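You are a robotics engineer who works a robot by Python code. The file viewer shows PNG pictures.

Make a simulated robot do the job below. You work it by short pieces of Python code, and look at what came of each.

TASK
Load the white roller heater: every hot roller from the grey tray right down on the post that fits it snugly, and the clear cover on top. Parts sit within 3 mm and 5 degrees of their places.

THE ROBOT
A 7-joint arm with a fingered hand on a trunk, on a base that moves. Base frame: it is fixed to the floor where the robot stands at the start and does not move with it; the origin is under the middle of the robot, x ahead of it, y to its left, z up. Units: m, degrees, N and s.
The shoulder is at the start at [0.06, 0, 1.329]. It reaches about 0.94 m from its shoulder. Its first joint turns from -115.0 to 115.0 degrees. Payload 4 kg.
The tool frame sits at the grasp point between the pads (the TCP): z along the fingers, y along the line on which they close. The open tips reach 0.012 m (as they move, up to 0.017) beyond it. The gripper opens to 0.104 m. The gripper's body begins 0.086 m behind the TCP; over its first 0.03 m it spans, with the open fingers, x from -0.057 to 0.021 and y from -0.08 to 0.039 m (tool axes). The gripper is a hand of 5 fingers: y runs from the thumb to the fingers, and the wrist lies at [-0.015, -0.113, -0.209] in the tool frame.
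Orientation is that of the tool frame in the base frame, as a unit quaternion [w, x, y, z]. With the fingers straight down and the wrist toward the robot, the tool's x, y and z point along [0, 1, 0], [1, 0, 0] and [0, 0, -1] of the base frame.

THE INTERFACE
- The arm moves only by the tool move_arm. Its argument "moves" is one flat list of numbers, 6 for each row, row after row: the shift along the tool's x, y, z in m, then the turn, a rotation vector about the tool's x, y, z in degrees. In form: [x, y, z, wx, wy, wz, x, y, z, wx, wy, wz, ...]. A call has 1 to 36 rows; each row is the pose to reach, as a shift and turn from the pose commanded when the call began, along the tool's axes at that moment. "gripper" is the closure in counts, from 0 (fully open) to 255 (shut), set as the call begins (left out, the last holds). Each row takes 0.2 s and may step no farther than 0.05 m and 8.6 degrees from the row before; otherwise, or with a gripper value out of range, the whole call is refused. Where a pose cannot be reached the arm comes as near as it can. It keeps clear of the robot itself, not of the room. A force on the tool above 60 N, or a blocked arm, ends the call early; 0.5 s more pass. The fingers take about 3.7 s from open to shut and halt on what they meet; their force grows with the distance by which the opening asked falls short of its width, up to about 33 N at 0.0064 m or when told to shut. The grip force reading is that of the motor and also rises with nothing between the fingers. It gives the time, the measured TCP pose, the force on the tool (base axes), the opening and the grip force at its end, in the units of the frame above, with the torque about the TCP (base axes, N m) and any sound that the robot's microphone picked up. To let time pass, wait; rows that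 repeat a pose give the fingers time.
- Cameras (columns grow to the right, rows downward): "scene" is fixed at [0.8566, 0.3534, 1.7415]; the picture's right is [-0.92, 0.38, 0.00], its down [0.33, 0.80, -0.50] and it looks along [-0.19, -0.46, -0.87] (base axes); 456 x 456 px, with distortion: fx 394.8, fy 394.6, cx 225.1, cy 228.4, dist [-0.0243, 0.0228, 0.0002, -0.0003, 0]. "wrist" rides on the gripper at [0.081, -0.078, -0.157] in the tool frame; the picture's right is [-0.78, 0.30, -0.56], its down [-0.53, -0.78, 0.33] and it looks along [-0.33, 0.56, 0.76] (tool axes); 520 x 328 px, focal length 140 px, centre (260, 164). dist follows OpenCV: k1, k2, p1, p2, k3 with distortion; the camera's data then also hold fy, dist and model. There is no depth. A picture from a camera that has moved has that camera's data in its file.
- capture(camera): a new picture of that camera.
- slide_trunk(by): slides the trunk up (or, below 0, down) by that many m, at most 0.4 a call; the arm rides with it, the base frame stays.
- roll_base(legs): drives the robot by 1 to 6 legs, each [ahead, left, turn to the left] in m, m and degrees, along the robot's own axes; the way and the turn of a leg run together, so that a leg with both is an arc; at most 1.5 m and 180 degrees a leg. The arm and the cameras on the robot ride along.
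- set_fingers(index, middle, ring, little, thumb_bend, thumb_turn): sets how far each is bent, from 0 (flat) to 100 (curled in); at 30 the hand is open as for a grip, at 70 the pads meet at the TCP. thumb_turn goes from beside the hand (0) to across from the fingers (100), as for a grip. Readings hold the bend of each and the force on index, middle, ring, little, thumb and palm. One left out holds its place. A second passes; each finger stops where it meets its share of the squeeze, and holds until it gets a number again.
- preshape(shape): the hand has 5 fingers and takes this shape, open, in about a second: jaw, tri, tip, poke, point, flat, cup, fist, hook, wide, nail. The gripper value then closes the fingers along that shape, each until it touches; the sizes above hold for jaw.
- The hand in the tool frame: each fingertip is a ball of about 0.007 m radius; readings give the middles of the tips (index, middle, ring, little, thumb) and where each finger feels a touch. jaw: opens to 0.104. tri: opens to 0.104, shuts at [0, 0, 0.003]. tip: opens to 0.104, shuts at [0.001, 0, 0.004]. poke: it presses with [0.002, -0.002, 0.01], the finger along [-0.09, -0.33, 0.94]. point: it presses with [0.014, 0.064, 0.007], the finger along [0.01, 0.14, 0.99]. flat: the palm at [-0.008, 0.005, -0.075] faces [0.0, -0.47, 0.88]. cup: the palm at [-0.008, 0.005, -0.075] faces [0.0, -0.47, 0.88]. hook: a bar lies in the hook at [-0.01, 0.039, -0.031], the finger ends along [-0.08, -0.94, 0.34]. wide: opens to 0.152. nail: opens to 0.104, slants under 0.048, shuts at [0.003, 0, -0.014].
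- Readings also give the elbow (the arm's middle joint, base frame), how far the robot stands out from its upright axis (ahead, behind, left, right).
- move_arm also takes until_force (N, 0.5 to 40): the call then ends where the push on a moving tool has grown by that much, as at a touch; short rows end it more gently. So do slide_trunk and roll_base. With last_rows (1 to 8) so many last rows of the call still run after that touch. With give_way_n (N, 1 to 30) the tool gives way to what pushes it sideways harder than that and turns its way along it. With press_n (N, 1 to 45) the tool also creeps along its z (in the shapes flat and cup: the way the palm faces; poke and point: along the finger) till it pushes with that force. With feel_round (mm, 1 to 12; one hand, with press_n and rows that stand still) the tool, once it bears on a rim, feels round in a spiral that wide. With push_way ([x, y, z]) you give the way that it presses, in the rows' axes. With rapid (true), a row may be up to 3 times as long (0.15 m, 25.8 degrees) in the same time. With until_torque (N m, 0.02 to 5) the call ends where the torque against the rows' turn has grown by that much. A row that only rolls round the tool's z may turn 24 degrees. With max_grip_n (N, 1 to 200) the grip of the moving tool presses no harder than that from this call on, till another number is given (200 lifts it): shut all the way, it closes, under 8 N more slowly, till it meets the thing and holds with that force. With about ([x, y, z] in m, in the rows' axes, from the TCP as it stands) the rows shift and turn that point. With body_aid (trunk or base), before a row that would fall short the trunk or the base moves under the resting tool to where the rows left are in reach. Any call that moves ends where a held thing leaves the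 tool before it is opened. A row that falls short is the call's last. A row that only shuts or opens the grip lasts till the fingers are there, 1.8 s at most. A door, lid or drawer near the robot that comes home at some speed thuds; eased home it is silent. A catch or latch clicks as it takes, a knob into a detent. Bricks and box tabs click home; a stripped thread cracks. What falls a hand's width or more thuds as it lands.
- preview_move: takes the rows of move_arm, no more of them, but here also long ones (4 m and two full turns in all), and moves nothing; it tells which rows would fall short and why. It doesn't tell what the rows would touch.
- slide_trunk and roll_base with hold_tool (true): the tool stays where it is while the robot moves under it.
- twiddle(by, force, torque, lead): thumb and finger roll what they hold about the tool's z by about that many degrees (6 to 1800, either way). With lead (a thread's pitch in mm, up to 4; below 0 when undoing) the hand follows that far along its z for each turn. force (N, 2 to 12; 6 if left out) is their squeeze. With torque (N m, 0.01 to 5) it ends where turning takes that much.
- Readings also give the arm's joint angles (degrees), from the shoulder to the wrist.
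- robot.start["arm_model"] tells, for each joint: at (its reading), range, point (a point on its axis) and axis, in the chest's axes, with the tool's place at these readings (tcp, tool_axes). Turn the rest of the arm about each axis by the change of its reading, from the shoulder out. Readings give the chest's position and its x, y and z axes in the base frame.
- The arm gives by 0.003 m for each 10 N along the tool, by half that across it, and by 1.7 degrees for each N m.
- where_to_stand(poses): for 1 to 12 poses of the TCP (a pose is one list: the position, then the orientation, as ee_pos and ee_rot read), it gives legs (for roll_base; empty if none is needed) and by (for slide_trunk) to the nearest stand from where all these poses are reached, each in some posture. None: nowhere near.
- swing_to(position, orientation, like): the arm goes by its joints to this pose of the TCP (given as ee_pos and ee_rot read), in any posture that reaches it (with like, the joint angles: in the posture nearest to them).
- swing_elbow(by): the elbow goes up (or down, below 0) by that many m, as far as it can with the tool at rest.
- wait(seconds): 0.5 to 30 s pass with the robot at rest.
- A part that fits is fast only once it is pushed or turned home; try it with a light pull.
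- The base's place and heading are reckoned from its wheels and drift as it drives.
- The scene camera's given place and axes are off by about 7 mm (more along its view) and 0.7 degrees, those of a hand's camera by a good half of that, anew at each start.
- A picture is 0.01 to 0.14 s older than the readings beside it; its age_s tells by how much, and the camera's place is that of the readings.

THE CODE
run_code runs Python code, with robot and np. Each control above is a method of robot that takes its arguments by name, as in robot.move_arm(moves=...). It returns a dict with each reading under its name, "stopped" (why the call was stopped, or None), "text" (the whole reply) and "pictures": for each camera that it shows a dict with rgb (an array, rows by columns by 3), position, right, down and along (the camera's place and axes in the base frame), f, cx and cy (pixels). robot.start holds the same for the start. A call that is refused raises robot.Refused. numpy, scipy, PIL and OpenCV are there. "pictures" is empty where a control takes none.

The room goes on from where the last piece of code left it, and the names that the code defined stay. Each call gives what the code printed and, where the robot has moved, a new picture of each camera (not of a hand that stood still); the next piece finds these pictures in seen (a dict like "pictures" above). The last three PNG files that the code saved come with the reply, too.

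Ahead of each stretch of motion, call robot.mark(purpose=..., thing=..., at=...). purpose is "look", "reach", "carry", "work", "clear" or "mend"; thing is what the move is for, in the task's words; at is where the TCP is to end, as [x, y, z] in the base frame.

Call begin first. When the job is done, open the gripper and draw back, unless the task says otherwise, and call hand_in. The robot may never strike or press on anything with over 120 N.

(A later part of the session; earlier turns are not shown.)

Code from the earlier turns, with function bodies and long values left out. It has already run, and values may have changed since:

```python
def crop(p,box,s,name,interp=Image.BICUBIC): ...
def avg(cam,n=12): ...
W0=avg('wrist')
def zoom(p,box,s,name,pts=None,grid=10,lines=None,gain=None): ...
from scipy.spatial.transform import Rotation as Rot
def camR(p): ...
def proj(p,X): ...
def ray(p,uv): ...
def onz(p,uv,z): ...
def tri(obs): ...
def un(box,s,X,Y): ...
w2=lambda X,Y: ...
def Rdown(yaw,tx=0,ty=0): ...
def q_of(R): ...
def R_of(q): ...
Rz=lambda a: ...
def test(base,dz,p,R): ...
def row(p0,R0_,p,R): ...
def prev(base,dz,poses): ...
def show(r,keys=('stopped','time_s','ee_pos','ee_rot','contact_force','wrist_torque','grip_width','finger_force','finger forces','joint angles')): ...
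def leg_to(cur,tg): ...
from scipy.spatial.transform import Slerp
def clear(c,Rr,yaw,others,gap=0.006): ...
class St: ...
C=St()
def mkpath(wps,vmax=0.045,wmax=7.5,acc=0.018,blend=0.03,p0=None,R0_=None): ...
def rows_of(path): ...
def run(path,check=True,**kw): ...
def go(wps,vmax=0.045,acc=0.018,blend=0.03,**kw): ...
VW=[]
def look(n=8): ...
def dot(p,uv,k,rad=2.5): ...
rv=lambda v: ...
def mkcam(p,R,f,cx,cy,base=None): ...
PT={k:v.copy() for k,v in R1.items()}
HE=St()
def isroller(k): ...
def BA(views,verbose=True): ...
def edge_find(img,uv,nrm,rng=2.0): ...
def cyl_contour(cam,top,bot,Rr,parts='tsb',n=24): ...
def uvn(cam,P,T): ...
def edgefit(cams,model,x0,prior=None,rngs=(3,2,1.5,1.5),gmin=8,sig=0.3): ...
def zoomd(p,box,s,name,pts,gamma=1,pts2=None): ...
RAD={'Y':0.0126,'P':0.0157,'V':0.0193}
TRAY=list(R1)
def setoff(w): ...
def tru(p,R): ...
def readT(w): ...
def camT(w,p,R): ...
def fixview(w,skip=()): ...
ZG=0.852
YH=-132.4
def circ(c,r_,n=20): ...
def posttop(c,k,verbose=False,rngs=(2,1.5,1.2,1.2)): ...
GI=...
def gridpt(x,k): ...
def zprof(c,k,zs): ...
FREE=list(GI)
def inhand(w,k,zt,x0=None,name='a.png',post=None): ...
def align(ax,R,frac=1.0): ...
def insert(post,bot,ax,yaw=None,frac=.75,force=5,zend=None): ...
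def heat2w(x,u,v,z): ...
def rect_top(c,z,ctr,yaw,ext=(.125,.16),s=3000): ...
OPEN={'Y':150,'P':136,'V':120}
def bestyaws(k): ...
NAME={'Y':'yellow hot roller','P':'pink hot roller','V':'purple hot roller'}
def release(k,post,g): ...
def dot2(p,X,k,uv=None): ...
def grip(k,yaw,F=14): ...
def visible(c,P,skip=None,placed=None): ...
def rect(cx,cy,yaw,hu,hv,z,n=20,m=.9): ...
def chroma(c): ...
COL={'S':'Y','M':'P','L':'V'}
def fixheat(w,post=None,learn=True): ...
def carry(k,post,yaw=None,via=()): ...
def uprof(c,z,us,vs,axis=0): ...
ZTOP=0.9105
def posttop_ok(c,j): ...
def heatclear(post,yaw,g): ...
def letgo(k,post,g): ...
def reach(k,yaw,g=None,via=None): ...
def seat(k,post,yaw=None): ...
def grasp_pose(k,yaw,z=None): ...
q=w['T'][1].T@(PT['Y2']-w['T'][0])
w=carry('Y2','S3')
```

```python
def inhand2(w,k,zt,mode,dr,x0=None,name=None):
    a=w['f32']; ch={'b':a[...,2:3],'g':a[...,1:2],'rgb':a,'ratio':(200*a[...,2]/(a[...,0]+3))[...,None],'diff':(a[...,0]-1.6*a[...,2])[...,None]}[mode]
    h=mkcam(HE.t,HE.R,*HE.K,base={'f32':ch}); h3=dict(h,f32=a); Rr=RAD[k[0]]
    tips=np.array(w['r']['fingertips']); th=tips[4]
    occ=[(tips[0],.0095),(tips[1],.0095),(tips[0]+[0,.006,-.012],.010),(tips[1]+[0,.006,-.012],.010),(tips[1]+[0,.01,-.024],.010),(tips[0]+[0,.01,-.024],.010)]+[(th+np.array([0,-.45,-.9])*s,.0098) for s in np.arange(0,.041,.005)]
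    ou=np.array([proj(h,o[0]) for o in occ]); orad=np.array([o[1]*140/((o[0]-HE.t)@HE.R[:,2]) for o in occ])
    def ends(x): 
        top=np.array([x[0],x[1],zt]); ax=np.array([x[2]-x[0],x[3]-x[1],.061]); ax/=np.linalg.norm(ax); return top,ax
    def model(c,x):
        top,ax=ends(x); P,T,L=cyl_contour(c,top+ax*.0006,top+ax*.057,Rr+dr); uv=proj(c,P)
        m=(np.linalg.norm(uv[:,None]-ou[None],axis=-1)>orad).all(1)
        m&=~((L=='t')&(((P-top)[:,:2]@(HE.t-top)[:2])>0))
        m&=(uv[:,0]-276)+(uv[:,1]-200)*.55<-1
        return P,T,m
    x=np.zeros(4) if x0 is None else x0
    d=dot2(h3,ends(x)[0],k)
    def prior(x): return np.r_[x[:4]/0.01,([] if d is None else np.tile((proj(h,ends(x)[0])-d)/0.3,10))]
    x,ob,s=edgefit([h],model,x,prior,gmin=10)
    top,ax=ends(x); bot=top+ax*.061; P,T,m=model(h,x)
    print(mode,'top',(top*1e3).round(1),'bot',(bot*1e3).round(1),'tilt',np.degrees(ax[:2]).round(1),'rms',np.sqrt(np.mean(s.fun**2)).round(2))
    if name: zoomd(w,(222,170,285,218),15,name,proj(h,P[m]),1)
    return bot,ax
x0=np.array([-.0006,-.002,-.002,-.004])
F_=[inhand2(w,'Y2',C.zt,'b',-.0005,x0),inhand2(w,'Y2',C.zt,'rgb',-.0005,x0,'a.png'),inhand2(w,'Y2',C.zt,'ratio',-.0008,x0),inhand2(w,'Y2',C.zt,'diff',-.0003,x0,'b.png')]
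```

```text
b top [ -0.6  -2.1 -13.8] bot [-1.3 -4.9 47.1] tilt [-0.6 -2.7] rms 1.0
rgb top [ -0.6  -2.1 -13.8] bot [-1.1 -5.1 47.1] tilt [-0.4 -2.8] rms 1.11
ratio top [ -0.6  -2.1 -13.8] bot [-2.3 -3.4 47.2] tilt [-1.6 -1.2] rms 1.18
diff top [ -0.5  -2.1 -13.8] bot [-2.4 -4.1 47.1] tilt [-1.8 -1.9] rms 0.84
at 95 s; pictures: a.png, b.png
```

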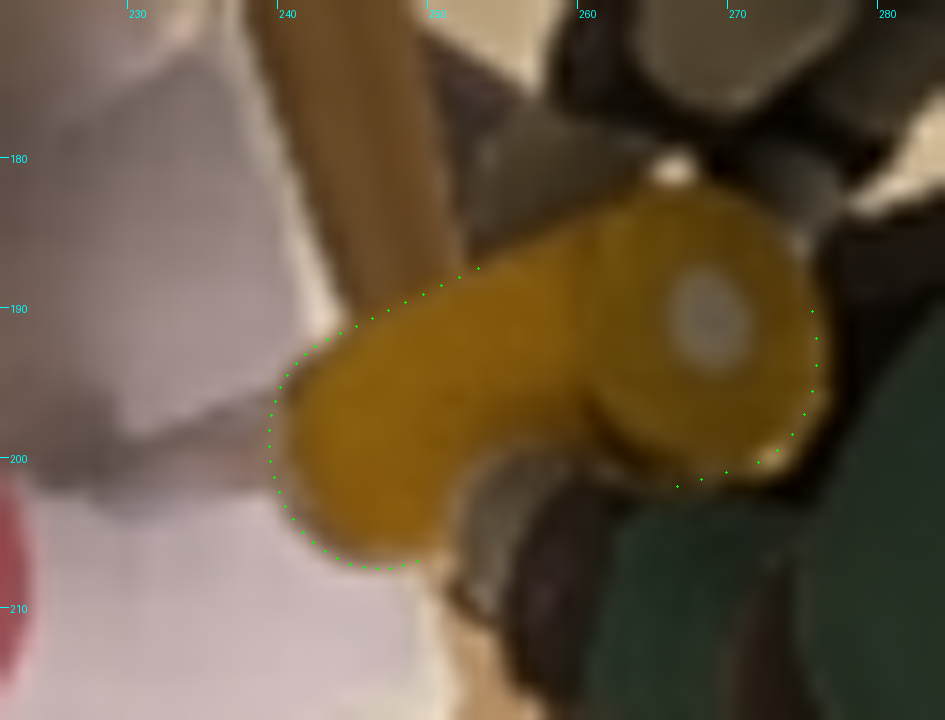

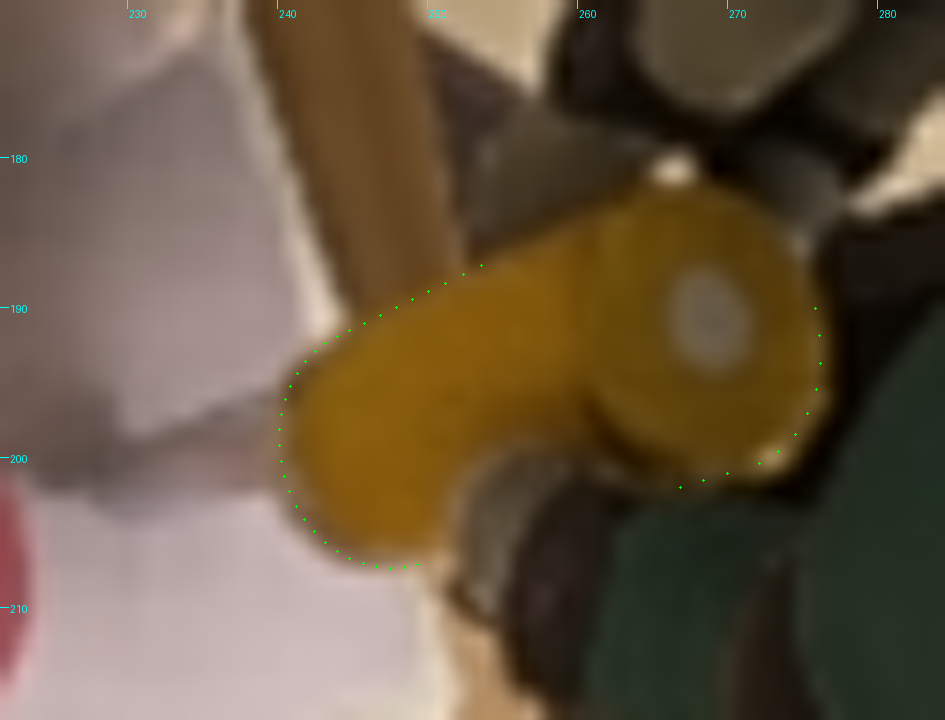

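```python
C.bot=(F_[0][0]+F_[3][0])/2; C.ax=(F_[0][1]+F_[3][1])/2
zb=seat('Y2','S3')
for k in TRAY: bestyaws(k)
sh=np.array(C.last['chest position'])+0.06*np.array(C.last['chest axes'][0])
for k in TRAY: print(k,{y:round(float(np.linalg.norm(grasp_pose(k,y)[0]+Rdown(y)@[-0.015,-0.113,-0.209]-sh)),3) for y in range(-150,1,10)})
```

```text
t 99.4 stop stopped in row 17: the force on the tool changed by as much as was asked; the commanded pose now lies on the row's line, as far along as the tool got pos [0.6617, 0.1928, 0.8974] dev mm [-0.2 -1.2  2.3] deg [0.05 0.32 0.22] F [-0.8, 0.9, 2.0] w 0.0123 ff [9.2, 7.4, 0.1, 0.0, 15.4, 0.0] q [-88.1, 43.0, -32.2, 119.6, 2.0, 56.3, 147.1] {'touch': [[0.0074, 0.0069, 0.0047], [-0.0059, 0.0092, 0.0041], None, None, [0.0005, -0.0154, 0.0025]], "joints allow a turn about the tool's z of": [110.0, -40.0], 'stopped in row 17': "the force on the tool changed by as much as was asked; the commanded pose now lies on the row's line, as far along as the tool got"}
bottom z 0.8501
fix [0. 0. 0.] [0. 0. 0.] {} off [ 0.1 -0.3 -0.4] [0.13 0.33 0.2 ]
heat fix [-1.   0.6 -0.3] [ 0.01 -0.04 -0.03] {'M1': 0.18, 'M2': 0.18, 'L3': 0.24, 'S1': 0.2, 'L1': 0.11, 'M3': 0.29, 'S2': 0.08} edge 11 -0.45 off [-0.9  0.3 -0.7]
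  placed {'S1': [0.4, 0.6], 'L1': [0.3, 0.5], 'M3': [0.2, 0.1], 'S2': [-0.0, -0.5]}
dot on seated plane [ 0.4 -0.8]
bottom z 0.8494
V3 {-150: 17, -140: 22, -130: 22, -120: 24, -110: 29, -100: 35, -90: 34, -80: 34, -70: 36, -60: 36, -50: 29, -40: 22, -30: 16, -20: 12, -10: 10, 0: 11}
P1 {-150: -3, -140: -1, -130: 3, -120: 9, -110: 16, -100: 23, -90: 28, -80: 33, -70: 28, -60: 23, -50: 19, -40: 18, -30: 18, -20: 11, -10: 5, 0: 0}
V4 {-150: 17, -140: 10, -130: 3, -120: -3, -110: -8, -100: -10, -90: -8, -80: -10, -70: -9, -60: -5, -50: 1, -40: 8, -30: 11, -20: 9, -10: 10, 0: 9}
V1 {-150: 22, -140: 19, -130: 12, -120: 4, -110: -1, -100: -7, -90: -9, -80: -8, -70: -3, -60: 1, -50: 6, -40: 13, -30: 17, -20: 17, -10: 20, 0: 25}
P2 {-150: 0, -140: 5, -130: 11, -120: 15, -110: 9, -100: 4, -90: 1, -80: 1, -70: 3, -60: 7, -50: 12, -40: 15, -30: 9, -20: 2, -10: -1, 0: -4}
V3 {-150: 0.78, -140: 0.762, -130: 0.743, -120: 0.723, -110: 0.703, -100: 0.684, -90: 0.667, -80: 0.651, -70: 0.638, -60: 0.628, -50: 0.622, -40: 0.62, -30: 0.622, -20: 0.628, -10: 0.638, 0: 0.651}
P1 {-150: 0.817, -140: 0.798, -130: 0.778, -120: 0.759, -110: 0.739, -100: 0.721, -90: 0.705, -80: 0.691, -70: 0.68, -60: 0.673, -50: 0.67, -40: 0.67, -30: 0.675, -20: 0.684, -10: 0.695, 0: 0.71}
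V4 {-150: 0.703, -140: 0.685, -130: 0.666, -120: 0.646, -110: 0.626, -100: 0.608, -90: 0.59, -80: 0.575, -70: 0.563, -60: 0.554, -50: 0.549, -40: 0.548, -30: 0.551, -20: 0.558, -10: 0.569, 0: 0.583}
V1 {-150: 0.733, -140: 0.714, -130: 0.695, -120: 0.675, -110: 0.656, -100: 0.637, -90: 0.621, -80: 0.607, -70: 0.596, -60: 0.589, -50: 0.586, -40: 0.586, -30: 0.591, -20: 0.6, -10: 0.612, 0: 0.627}
P2 {-150: 0.777, -140: 0.757, -130: 0.737, -120: 0.718, -110: 0.699, -100: 0.681, -90: 0.666, -80: 0.653, -70: 0.644, -60: 0.638, -50: 0.636, -40: 0.638, -30: 0.644, -20: 0.654, -10: 0.667, 0: 0.683}
at 99 s; pictures: scene, wrist, a.png
```

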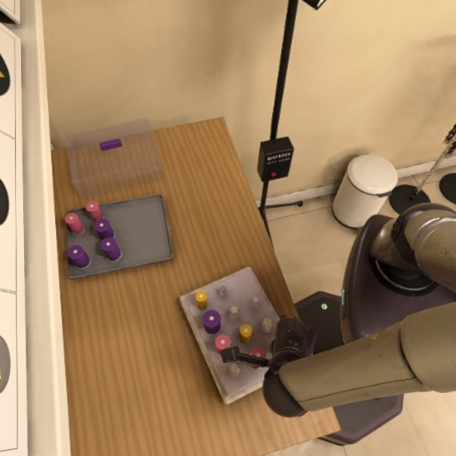

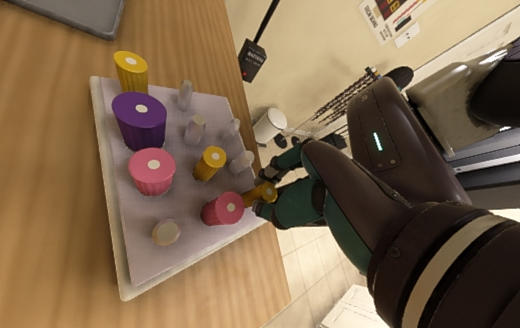

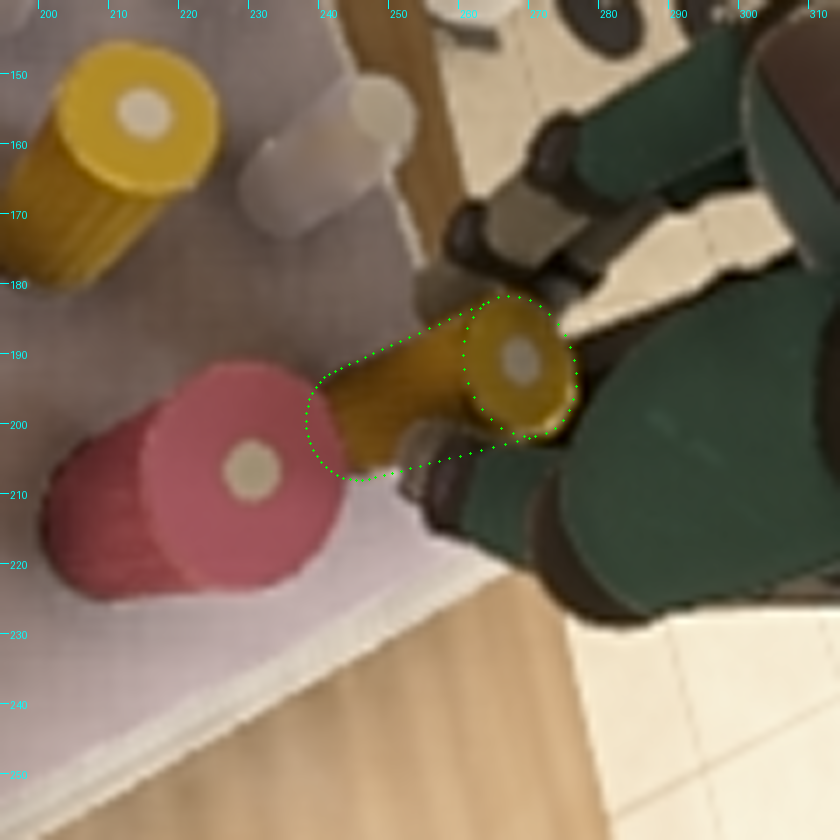

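```python
c=VW[2]['cam']
print('back edge',[onz(c,w2(*XY),0.80) for XY in [(10,147),(200,120),(440,84)]])
print('back edge',[onz(VW[1]['cam'],w2(*XY),0.80) for XY in [(200,14),(350,78),(480,130)]])
print('rail mount on wall (old frame)',[ (lambda o,d:o+d*(X-o[0])/d[0])(*ray(W0,w2(664,71))) for X in (1.10,1.13)])
letgo('Y2','S3',140)
for j in FREE: print(j,{y:float(round(1e3*heatclear(j,y,134),1)) for y in (-150,-140,-132,-125,-110,-90,-70,-60,-50,-42,-35)})
w=reach('V4',-32,g=124)
zoomd(w,(195,140,315,260),7,'a.png',None,.8)
```

```text
back edge [array([ 1.1112, -0.1167,  0.8   ]), array([ 1.0939, -0.2304,  0.8   ]), array([ 1.043 , -0.5868,  0.8   ])]
back edge [array([1.1395, 0.0542, 0.8   ]), array([ 1.1195, -0.0942,  0.8   ]), array([ 1.1   , -0.3129,  0.8   ])]
rail mount on wall (old frame) [array([ 1.1   , -0.3235,  1.1919]), array([ 1.13  , -0.3286,  1.1882])]
t 100.6 stop None pos [0.6624, 0.1943, 0.897] dev mm [ 0.7  1.5 -1.4] deg [0.05 0.32 0.22] F [-0.1, -0.4, 0.3] w 0.0466 ff [0.0, 0.0, 0.0, 0.0, 0.0, 0.0] q [-88.1, 43.0, -32.2, 119.4, 2.0, 56.6, 147.1] {'mean force': [-0.16, -0.16, 0.18], "joints allow a turn about the tool's z of": [110.0, -40.0]}
fix [0. 0. 0.] [0. 0. 0.] {} off [ 0.3  1.  -1.5] [0.04 0.35 0.19]
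heat fix [-0.3 -0.4  0.1] [-0.   -0.02 -0.02] {'M1': 0.19, 'L3': 0.26, 'S1': 0.21, 'L1': 0.11, 'M3': 0.2, 'S2': 0.04} edge 9 -0.13 off [ 0.1  0.5 -1.4]
  placed {'S1': [0.4, 0.7], 'L1': [0.2, 0.6], 'M3': [0.2, 0.1], 'S2': [-0.1, -0.5], 'S3': [0.1, -0.7]}
M1 {-150: 5.1, -140: 11.5, -132: 10.7, -125: 11.2, -110: 6.1, -90: -1.5, -70: 3.7, -60: 9.5, -50: 12.1, -42: 7.1, -35: 2.4}
L2 {-150: -1.6, -140: 5.0, -132: 10.4, -125: 9.3, -110: 1.6, -90: -4.3, -70: 0.4, -60: 3.9, -50: 5.4, -42: 0.4, -35: -4.3}
M2 {-150: 7.9, -140: 14.5, -132: 17.4, -125: 15.6, -110: 6.1, -90: -1.5, -70: 3.7, -60: 9.5, -50: 14.9, -42: 9.9, -35: 5.2}
L3 {-150: 5.1, -140: 11.7, -132: 13.8, -125: 9.3, -110: 1.6, -90: -4.3, -70: 0.4, -60: 3.9, -50: 9.6, -42: 7.1, -35: 2.4}
L4 {-150: -6.2, -140: -0.3, -132: 5.0, -125: 0.9, -110: -6.8, -90: -6.2, -70: -8.0, -60: -4.5, -50: 1.2, -42: 6.5, -35: 8.2}
t 106.0 stop None pos [0.9365, -0.2002, 0.8544] dev mm [ 0.3  0.1 -1.6] deg [-0.11  0.12 -0.08] F [-1.1, -0.3, 0.5] w 0.053 ff [0.0, 0.0, 0.0, 0.1, 0.1, 0.0] q [4.6, 61.0, 13.1, 77.5, -46.6, 7.2, 34.3] {"joints allow a turn about the tool's z of": [110.0, -90.0]}
fix [ 1.2 -0.1 -0.2] [ 0.   -0.   -0.01] {'V3': 0.06, 'V4': 0.08} off [ 1.3  0.9 -1.7] [-0.14  0.18 -0.06]
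elbow [0.6154, -0.046, 1.3196] roller in tool [ -3.2   0.1 -12. ]
at 106 s; pictures: scene, wrist, a.png
```

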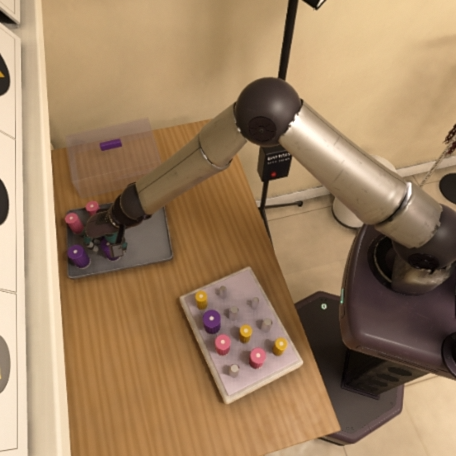

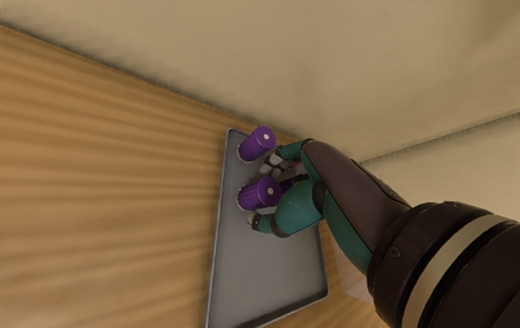

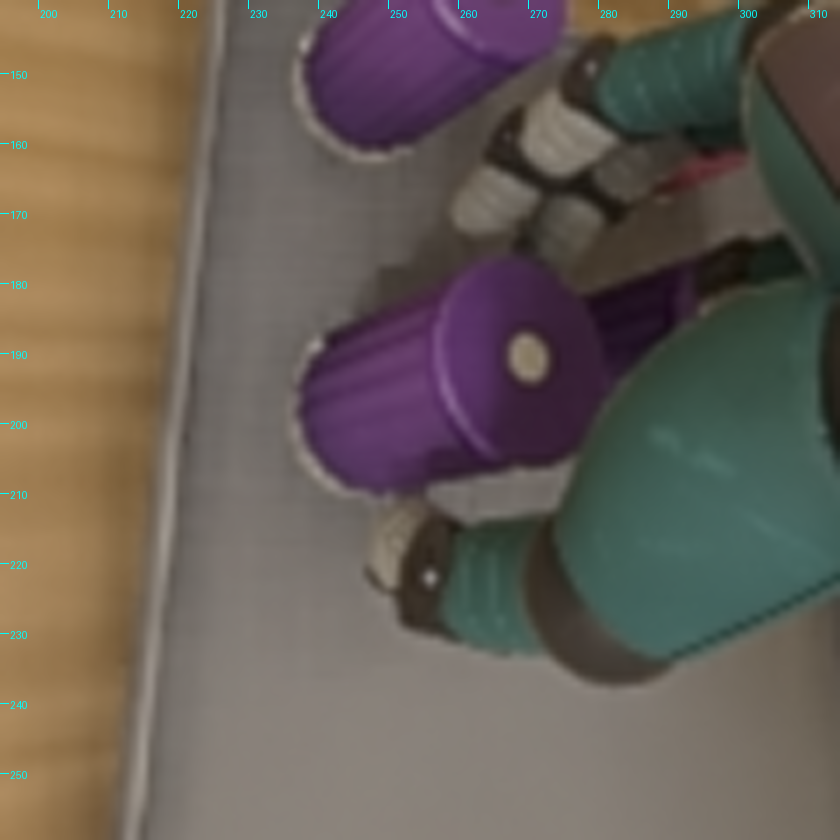

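```python
def heights():
    S=dict(HE.sc,f32=avg('scene',8)['f32'])
    for j in GI:
        if j in FREE: continue
        X=np.r_[PT[j][:2],ZTOP]; o=dot2(S,X,COL[j[0]]); ob=[(v['cam'],v['dots'][j]) for v in VW if j in v.get('dots',{})]
        if o is not None and np.linalg.norm(o-proj(S,X))<2: ob.append((S,o))
        if len(ob)>1: Y,e=tri(ob); print(j,len(ob),((Y-X)*1e3).round(1),np.abs(e).max().round(2))
    return S
heights()
def grip(k,yaw,F=14,n=5):
    g=grasp_pose(k,yaw); C.dp=.85*C.dp+.15*np.array([-.0002,-.001,-.001])
    t=tru(*g); run([t]*n,gripper=255,max_grip_n=F)
    w=look(); fixview(w,skip=[k]); q=w['T'][1].T@(PT[k]-w['T'][0]); print('roller in tool',(q*1e3).round(1),C.last['fingertips'])
    C.zt=q[2]; inhand(w,k,C.zt,name='b.png'); ff=C.last['finger forces']
    assert min(ff[0],ff[1],ff[4])>1.0,'weak grip'
    TRAY.remove(k)
grip('V4',-32)
w=carry('V4','L4',yaw=-38)
```

```text
S1 17 [ 0.3  0.4 -0.1] 0.21
L1 5 [ 0.3  0.4 -0.2] 0.13
M3 10 [0.1 0.  0.1] 0.19
S2 5 [-0.1 -0.5 -0.1] 0.07
M4 7 [ 0.4  0.  -0.1] 0.09
S3 2 [-0.3 -0.5 -0.6] 0.12
t 107.5 stop None pos [0.9353, -0.202, 0.8514] dev mm [ 0.9  0.7 -2.2] deg [-0.29 -0.04 -0.32] F [-0.2, 0.0, 0.4] w 0.0321 ff [4.8, 4.1, 0.1, 0.0, 8.8, 0.0] q [5.0, 61.2, 13.3, 77.5, -46.7, 7.0, 33.9] {'mean force': [0.08, 0.19, -0.11], 'touch': [[0.0091, 0.0181, 0.0041], [-0.0072, 0.0169, 0.0039], None, None, [0.0006, -0.0193, 0.0033]], "joints allow a turn about the tool's z of": [110.0, -90.0]}
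fix [ 0.4 -0.4  1. ] [-0.   -0.01 -0.01] {'V3': 0.05} off [ 1.2  0.3 -1.8] [-0.3   0.01 -0.29]
roller in tool [  0.4   0.2 -14.6] [[0.0089, 0.0218, 0.0036], [-0.0097, 0.0219, 0.0037], [-0.025, -0.0073, -0.0589], [-0.0363, -0.0085, -0.0654], [-0.0006, -0.0233, 0.0039]]
in hand top [  0.7   0.3 -14.6] bot [ 0.7 -0.7 46.4] tilt [-0. -1.] dr -0.5 rms 0.38 dot True
t 111.7 stop None pos [0.769, 0.2003, 0.9546] dev mm [-0.9 -0.6 -0.4] deg [-0.1  -0.14 -0.19] F [0.0, -0.1, -0.4] w 0.0294 ff [7.2, 5.6, 0.1, 0.0, 12.9, 0.0] q [-43.9, 21.4, 15.4, 132.3, -86.7, 34.7, 132.7] {'touch': [[0.0077, 0.0174, 0.0037], [-0.0071, 0.0158, 0.0043], None, None, [0.0017, -0.0192, 0.0029]], "joints allow a turn about the tool's z of": [180.0, -280.0]}
fix [0. 0. 0.] [0. 0. 0.] {} off [-1. -0. -1.] [-0.08 -0.06 -0.15]
heat fix [ 0.5  0.4 -0.2] [ 0.   -0.01 -0.  ] {'M4': 0.14, 'S3': 0.04} edge 3 -0.58 off [-0.6  0.3 -1.2]
  placed {'M4': [0.5, -0.3], 'S3': [0.1, -0.7]}
in hand top [  1.1  -0.7 -14.6] bot [ 0.  -1.4 46.4] tilt [-1.  -0.6] dr -0.5 rms 0.38 dot True
elbow [0.5266, 0.1796, 1.4748] bottom - post [-1.2  1.7 10.3] axis [-1.  -0.2]
at 112 s; pictures: scene, wrist, b.png, a.png
```

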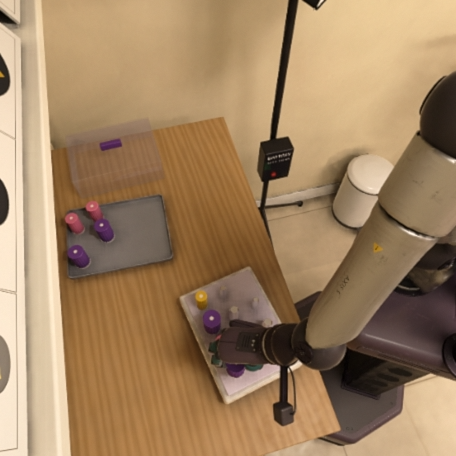

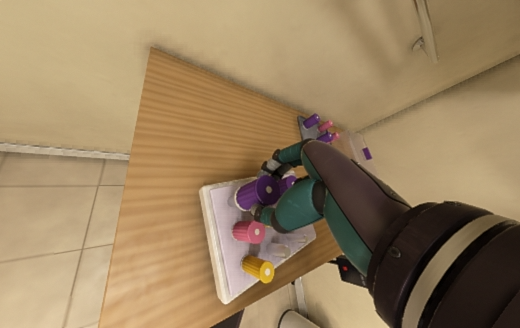

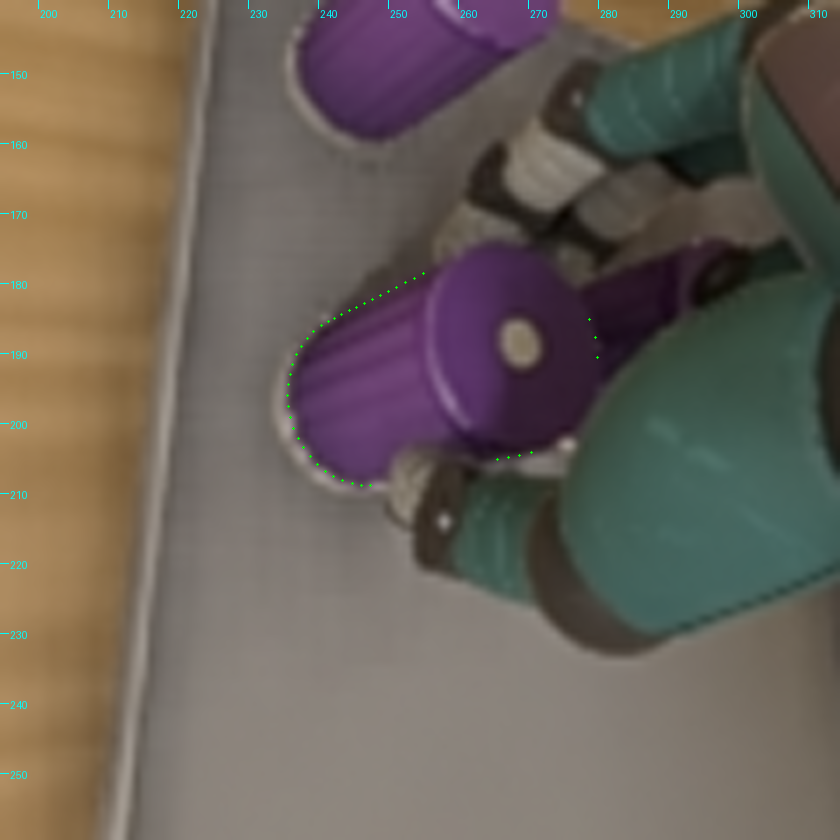

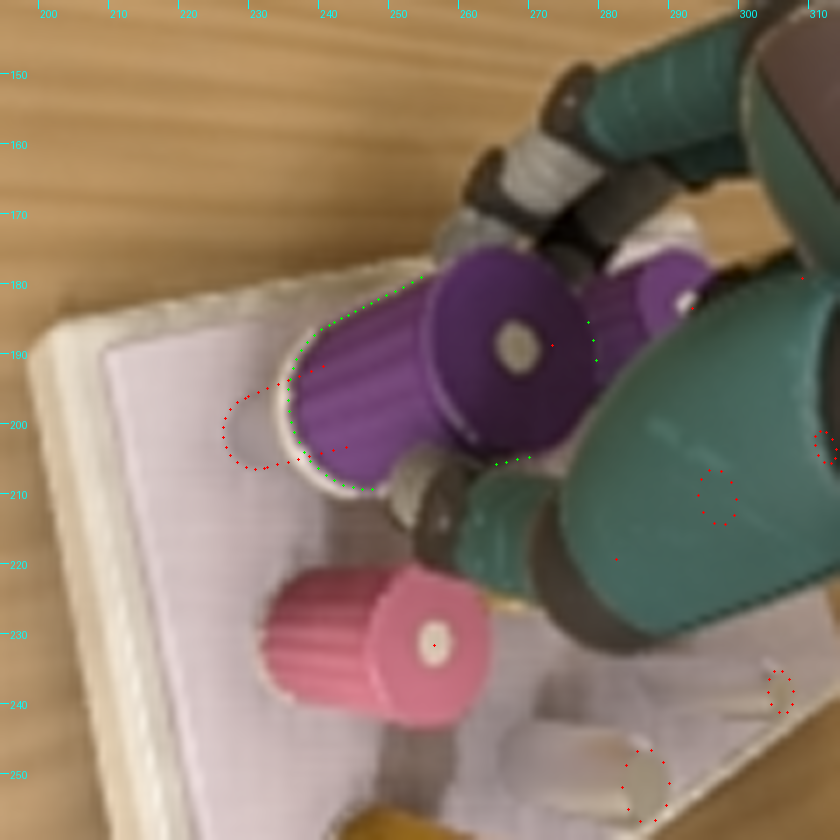

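```python
wr=w; zoom(w,(380,0,470,80),10,'c.png')
C.bot=C.bot+[.0003,-.0002,0]
zb=seat('V4','L4',yaw=-38)
for k in TRAY: bestyaws(k)
```

```text
t 115.8 stop stopped in row 17: the force on the tool changed by as much as was asked; the commanded pose now lies on the row's line, as far along as the tool got pos [0.7692, 0.2, 0.8953] dev mm [-1.2  1.2  0.9] deg [ 0.09  0.05 -0.05] F [-1.1, -3.0, 0.2] w 0.0294 ff [7.4, 6.8, 0.0, 0.0, 13.5, 0.0] q [-44.9, 33.6, 13.8, 132.1, -106.0, 37.3, 153.5] {'touch': [[0.0091, 0.0165, 0.0042], [-0.0077, 0.0163, 0.0039], None, None, [-0.0002, -0.0193, 0.003]], "joints allow a turn about the tool's z of": [190.0, -300.0], 'stopped in row 17': "the force on the tool changed by as much as was asked; the commanded pose now lies on the row's line, as far along as the tool got"}
bottom z 0.8489
fix [ 0.2  0.1 -0.1] [0.01 0.   0.03] {'V1': 0.04} off [0.6 0.4 0.2] [ 0.12  0.1  -0.03]
heat fix [ 0.5 -0.3 -0.1] [0.01 0.   0.01] {'V1': 0.05, 'S3': 0.12} edge 2 0.0 off [1.  0.  0.2]
  placed {'S3': [0.0, -0.6]}
dot on seated plane [-0.   0.4]
bottom z 0.849
V3 {-150: 22, -140: 22, -130: 22, -120: 24, -110: 29, -100: 35, -90: 34, -80: 34, -70: 36, -60: 40, -50: 46, -40: 53, -30: 54, -20: 46, -10: 39, 0: 33}
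P1 {-150: -3, -140: -1, -130: 3, -120: 9, -110: 16, -100: 23, -90: 28, -80: 33, -70: 28, -60: 23, -50: 19, -40: 18, -30: 18, -20: 11, -10: 5, 0: 0}
V1 {-150: 22, -140: 23, -130: 16, -120: 9, -110: 4, -100: 0, -90: 0, -80: 1, -70: 0, -60: 1, -50: 6, -40: 13, -30: 17, -20: 17, -10: 20, 0: 25}
P2 {-150: 0, -140: 5, -130: 11, -120: 15, -110: 9, -100: 4, -90: 1, -80: 1, -70: 3, -60: 7, -50: 12, -40: 15, -30: 9, -20: 2, -10: -1, 0: -4}
at 116 s; pictures: scene, wrist, c.png, a.png
```

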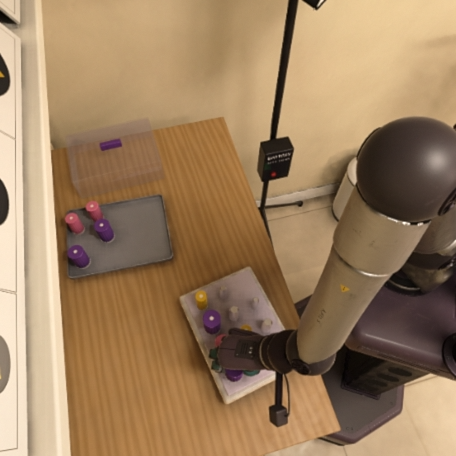

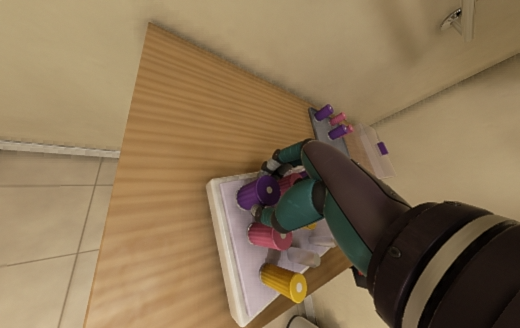

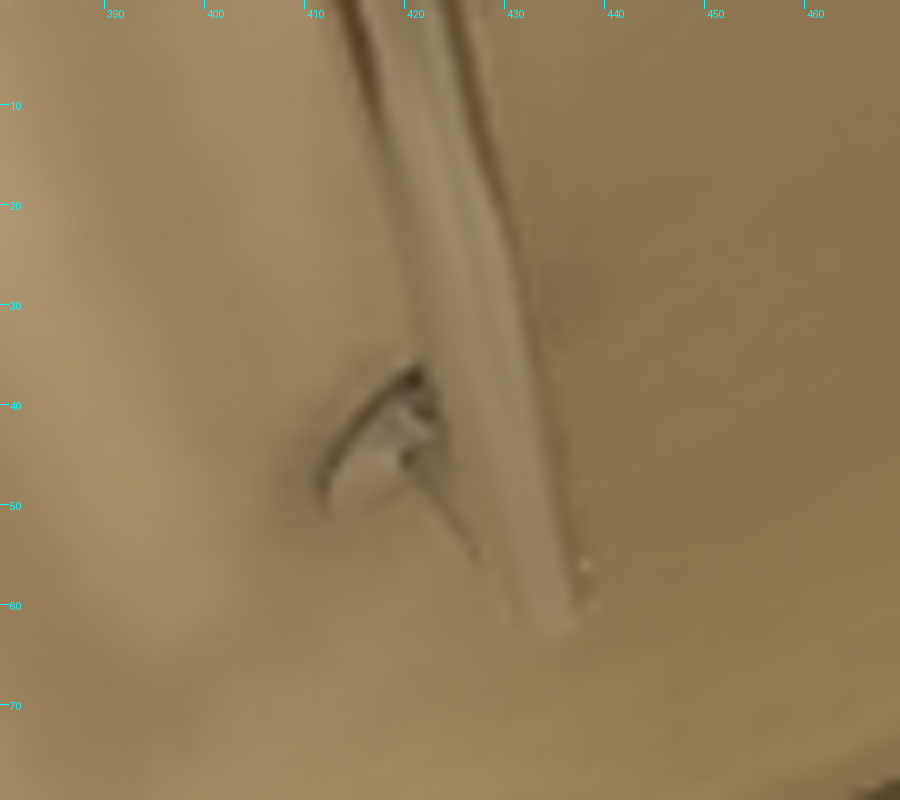

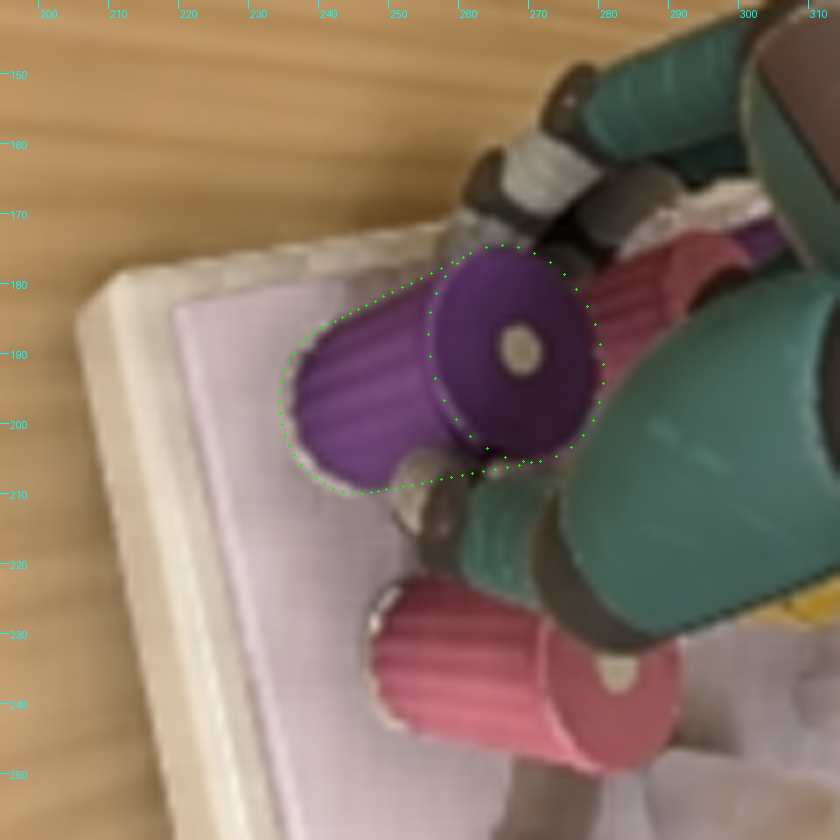

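```python
W0s=dict(W0,position=W0['position']+[-0.017,-0.004,0])
print('rail end',tri([(wr['cam'],(434.5,61)),(VW[-1]['cam'],(468,40)),(W0s,(329,45))]))
print('rail mount',tri([(wr['cam'],(417,43.5)),(VW[-1]['cam'],(451,19)),(W0s,(332,35.5))]))
letgo('V4','L4',138)
def reach(k,yaw,g=None,via=None,h=.065):
    gp=grasp_pose(k,yaw); robot.mark(purpose='reach',thing=NAME[k[0]],at=[float(v) for v in gp[0]])
    p,R=C.p.copy(),C.R.copy(); C.dp=np.array([0.0003,-.0005,-.0013])
    f=(p[1]+0.02)/(p[1]-gp[0][1]); mid=p+(gp[0]-p)*f; mid[2]=0.955; Rm=Slerp([0,1],Rot.from_matrix([R,gp[1]]))(f).as_matrix()
    p1=mkpath([(np.r_[p[:2],0.955],R)]+([(mid,Rm)] if via is None else via)+[tru(gp[0]+[0,0,h],gp[1]),tru(gp[0]+[0,0,.003],gp[1])],blend=0.022,acc=0.013)
    run(p1,**({} if g is None else {'gripper':g})); w=look(); fixview(w)
    print('elbow',C.last['elbow'],'roller in tool',(w['T'][1].T@(PT[k]-w['T'][0])*1e3).round(1)); return w
```

```text
rail end (array([ 1.0108, -0.3364,  1.1718]), [array([ 0.1824, -0.1597]), array([ 1.2794, -1.0253]), array([-0.4134,  0.6561])])
rail mount (array([ 1.0877, -0.3335,  1.1752]), [array([ 5.2364, -4.0943]), array([ 2.4798, -3.0005]), array([-2.7505,  4.089 ])])
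t 118.2 stop None pos [0.7692, 0.1999, 0.8953] dev mm [ 0.  -0.1 -1. ] deg [0.2  0.1  0.05] F [-0.6, -0.6, 0.0] w 0.0477 ff [0.0, 0.1, 0.0, 0.0, 0.0, 0.0] q [-44.8, 33.6, 13.7, 132.2, -106.2, 37.1, 153.5] {'mean force': [0.15, -0.17, -0.22], "joints allow a turn about the tool's z of": [190.0, -300.0]}
fix [0. 0. 0.] [0. 0. 0.] {} off [ 0.4  0.3 -0.7] [0.18 0.14 0.03]
heat fix [ 0.7 -0.2  0. ] [ 0. -0.  0.] {'S3': 0.08} edge 2 -0.4 off [ 1.1  0.  -0.7]
  placed {'L4': [0.0, 0.3], 'S3': [0.0, -0.6]}
at 118 s; pictures: scene, wrist
```

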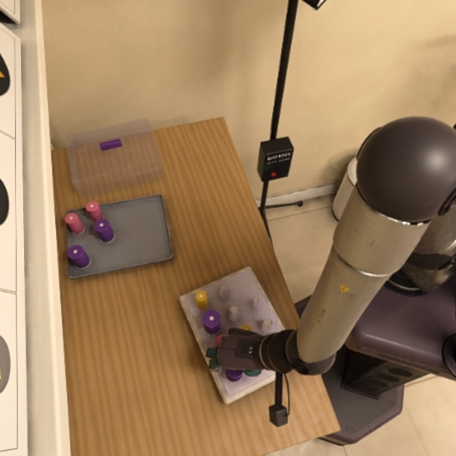

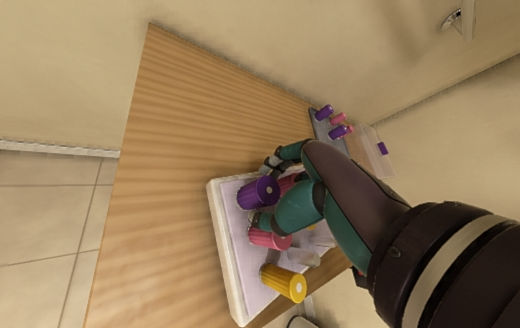

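```python
w=reach('V3',-58,g=128,via=[([0.86,0.03,0.95],Rdown(-46)),([0.96,-0.13,0.912],Rdown(-54))],h=0.055)
zoomd(w,(195,140,315,260),7,'a.png',None,.8)
```

```text
t 121.9 stop None pos [1.0156, -0.2123, 0.8569] dev mm [-0.   0.2  0.6] deg [ 0.25 -0.08  0.08] F [0.1, 0.7, -0.2] w 0.0513 ff [0.0, 0.2, 0.1, 0.0, 0.0, 0.0] q [-5.3, 71.1, 14.2, 54.4, -58.8, 31.8, 68.5] {"joints allow a turn about the tool's z of": [50.0, -80.0]}
fix [ 0.8 -0.5  0.2] [0. 0. 0.] {'V3': 0.04} off [ 1.6 -0.7 -0.1] [ 0.18 -0.06  0.17]
elbow [0.6715, -0.0174, 1.2621] roller in tool [ -0.7  -0.4 -10.1]
at 122 s; pictures: scene, wrist, a.png
```

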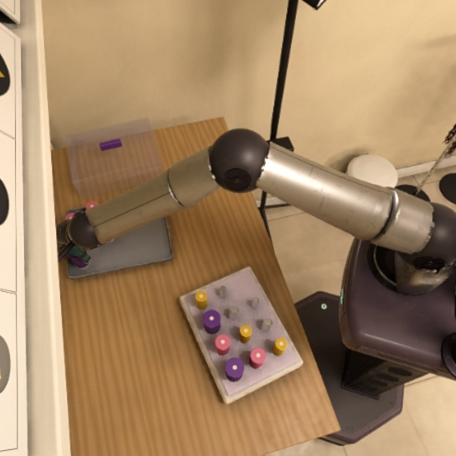

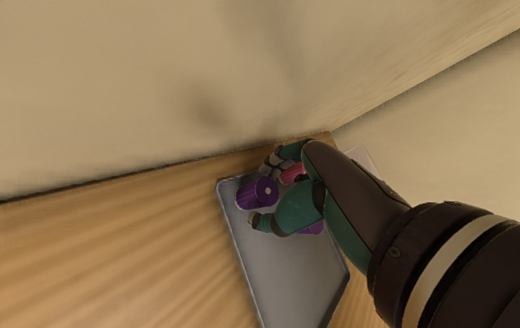

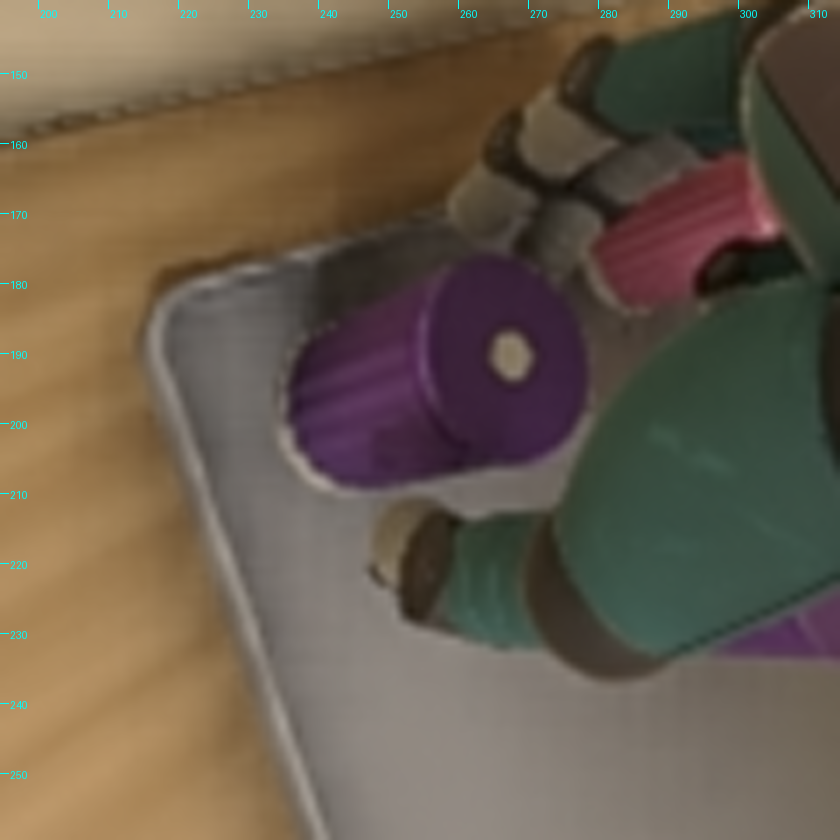

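```python
def carry(k,post,yaw=None,via=None,lift=.09):
    yaw=YH if yaw is None else yaw
    robot.mark(purpose='carry',thing=NAME[k[0]],at=[*map(float,PT[post][:2]),0.895])
    p,R=C.p.copy(),C.R.copy(); C.dp=np.array([-.0008,-.0003,-.0005])
    if via is None: via=[tru([PT[post][0]*.6+p[0]*.4,-0.05,0.979],Rdown(yaw))]
    go([(p+[0,0,lift],R)]+list(via)+[tru([*PT[post][:2],0.979],Rdown(yaw)),tru([*PT[post][:2],0.955],Rdown(yaw))],blend=.028,acc=.014)
    w=look(); fixheat(w,post); C.bot,C.ax=inhand(w,k,C.zt,post=post)
    p,R=w['T']; print('elbow',C.last['elbow'],'bottom - post',((p+R@C.bot-PT[post])*1e3).round(1),'axis',np.degrees((R@C.ax)[:2]).round(1)); return w
grip('V3',-58)
w=carry('V3','L2',lift=.04,via=[([0.92,-0.135,0.918],Rdown(-72)),([0.80,-0.05,0.979],Rdown(-108))])
```

```text
t 123.5 stop None pos [1.0149, -0.2131, 0.8522] dev mm [ 0.3 -0.9 -0. ] deg [-0.24  0.18 -0.04] F [0.6, -0.6, -0.4] w 0.0309 ff [5.6, 6.1, 0.0, 0.1, 12.1, 0.1] q [-5.9, 71.6, 13.5, 54.1, -59.0, 32.0, 69.4] {'mean force': [0.22, -0.04, 0.11], 'touch': [[0.0065, 0.0168, 0.0039], [-0.0075, 0.0182, 0.0044], None, None, [-0.0014, -0.0186, 0.0024]], "joints allow a turn about the tool's z of": [50.0, -80.0]}
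fix [0. 0. 0.] [0. 0. 0.] {} off [ 0.4 -0.7 -0.6] [-0.24  0.17  0.03]
roller in tool [  0.8   1.  -14.7] [[0.0088, 0.0222, 0.0041], [-0.0095, 0.0218, 0.0045], [-0.0252, -0.0076, -0.0594], [-0.0364, -0.0088, -0.0657], [0.0004, -0.0245, 0.0031]]
in hand top [ -0.6   0.3 -14.7] bot [-0.3 -0.4 46.3] tilt [ 0.3 -0.7] dr -0.7 rms 0.3 dot True
t 127.1 stop None pos [0.7196, 0.0843, 0.9568] dev mm [-1.1 -2.5  1.3] deg [-0.03  0.09 -0.24] F [0.3, -0.8, -0.1] w 0.0296 ff [5.9, 7.0, 0.0, 0.0, 12.8, 0.0] q [-35.1, 30.9, 7.3, 113.3, -31.7, 67.3, 155.1] {'touch': [[0.0073, 0.0169, 0.0038], [-0.0075, 0.0169, 0.0039], None, None, [-0.0014, -0.0187, 0.0037]], "joints allow a turn about the tool's z of": [120.0, -100.0]}
fix [0. 0. 0.] [0. 0. 0.] {} off [-0.4 -2.6  0.5] [-0.04  0.   -0.19]
heat fix [-0.5  0.9  0.1] [ 0. -0.  0.] {'S1': 0.1, 'L1': 0.05, 'M3': 0.09, 'S2': 0.1, 'L4': 0.15, 'M4': 0.09, 'S3': 0.11} edge 13 -0.17 off [-0.9 -1.7  0.6]
  placed {'S1': [0.4, 0.3], 'L1': [0.3, 0.5], 'M3': [0.2, 0.0], 'S2': [-0.1, -0.7], 'L4': [0.1, 0.4], 'M4': [0.7, -0.2], 'S3': [-0.1, -0.7]}
in hand top [ -0.8  -0.1 -14.7] bot [ 1.3 -2.1 46.2] tilt [ 2.  -1.9] dr -0.9 rms 0.48 dot True
elbow [0.5803, 0.156, 1.4538] bottom - post [ 2.4 -0.6 12.9] axis [2.9 0.3]
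at 127 s; pictures: scene, wrist, b.png, a.png
```

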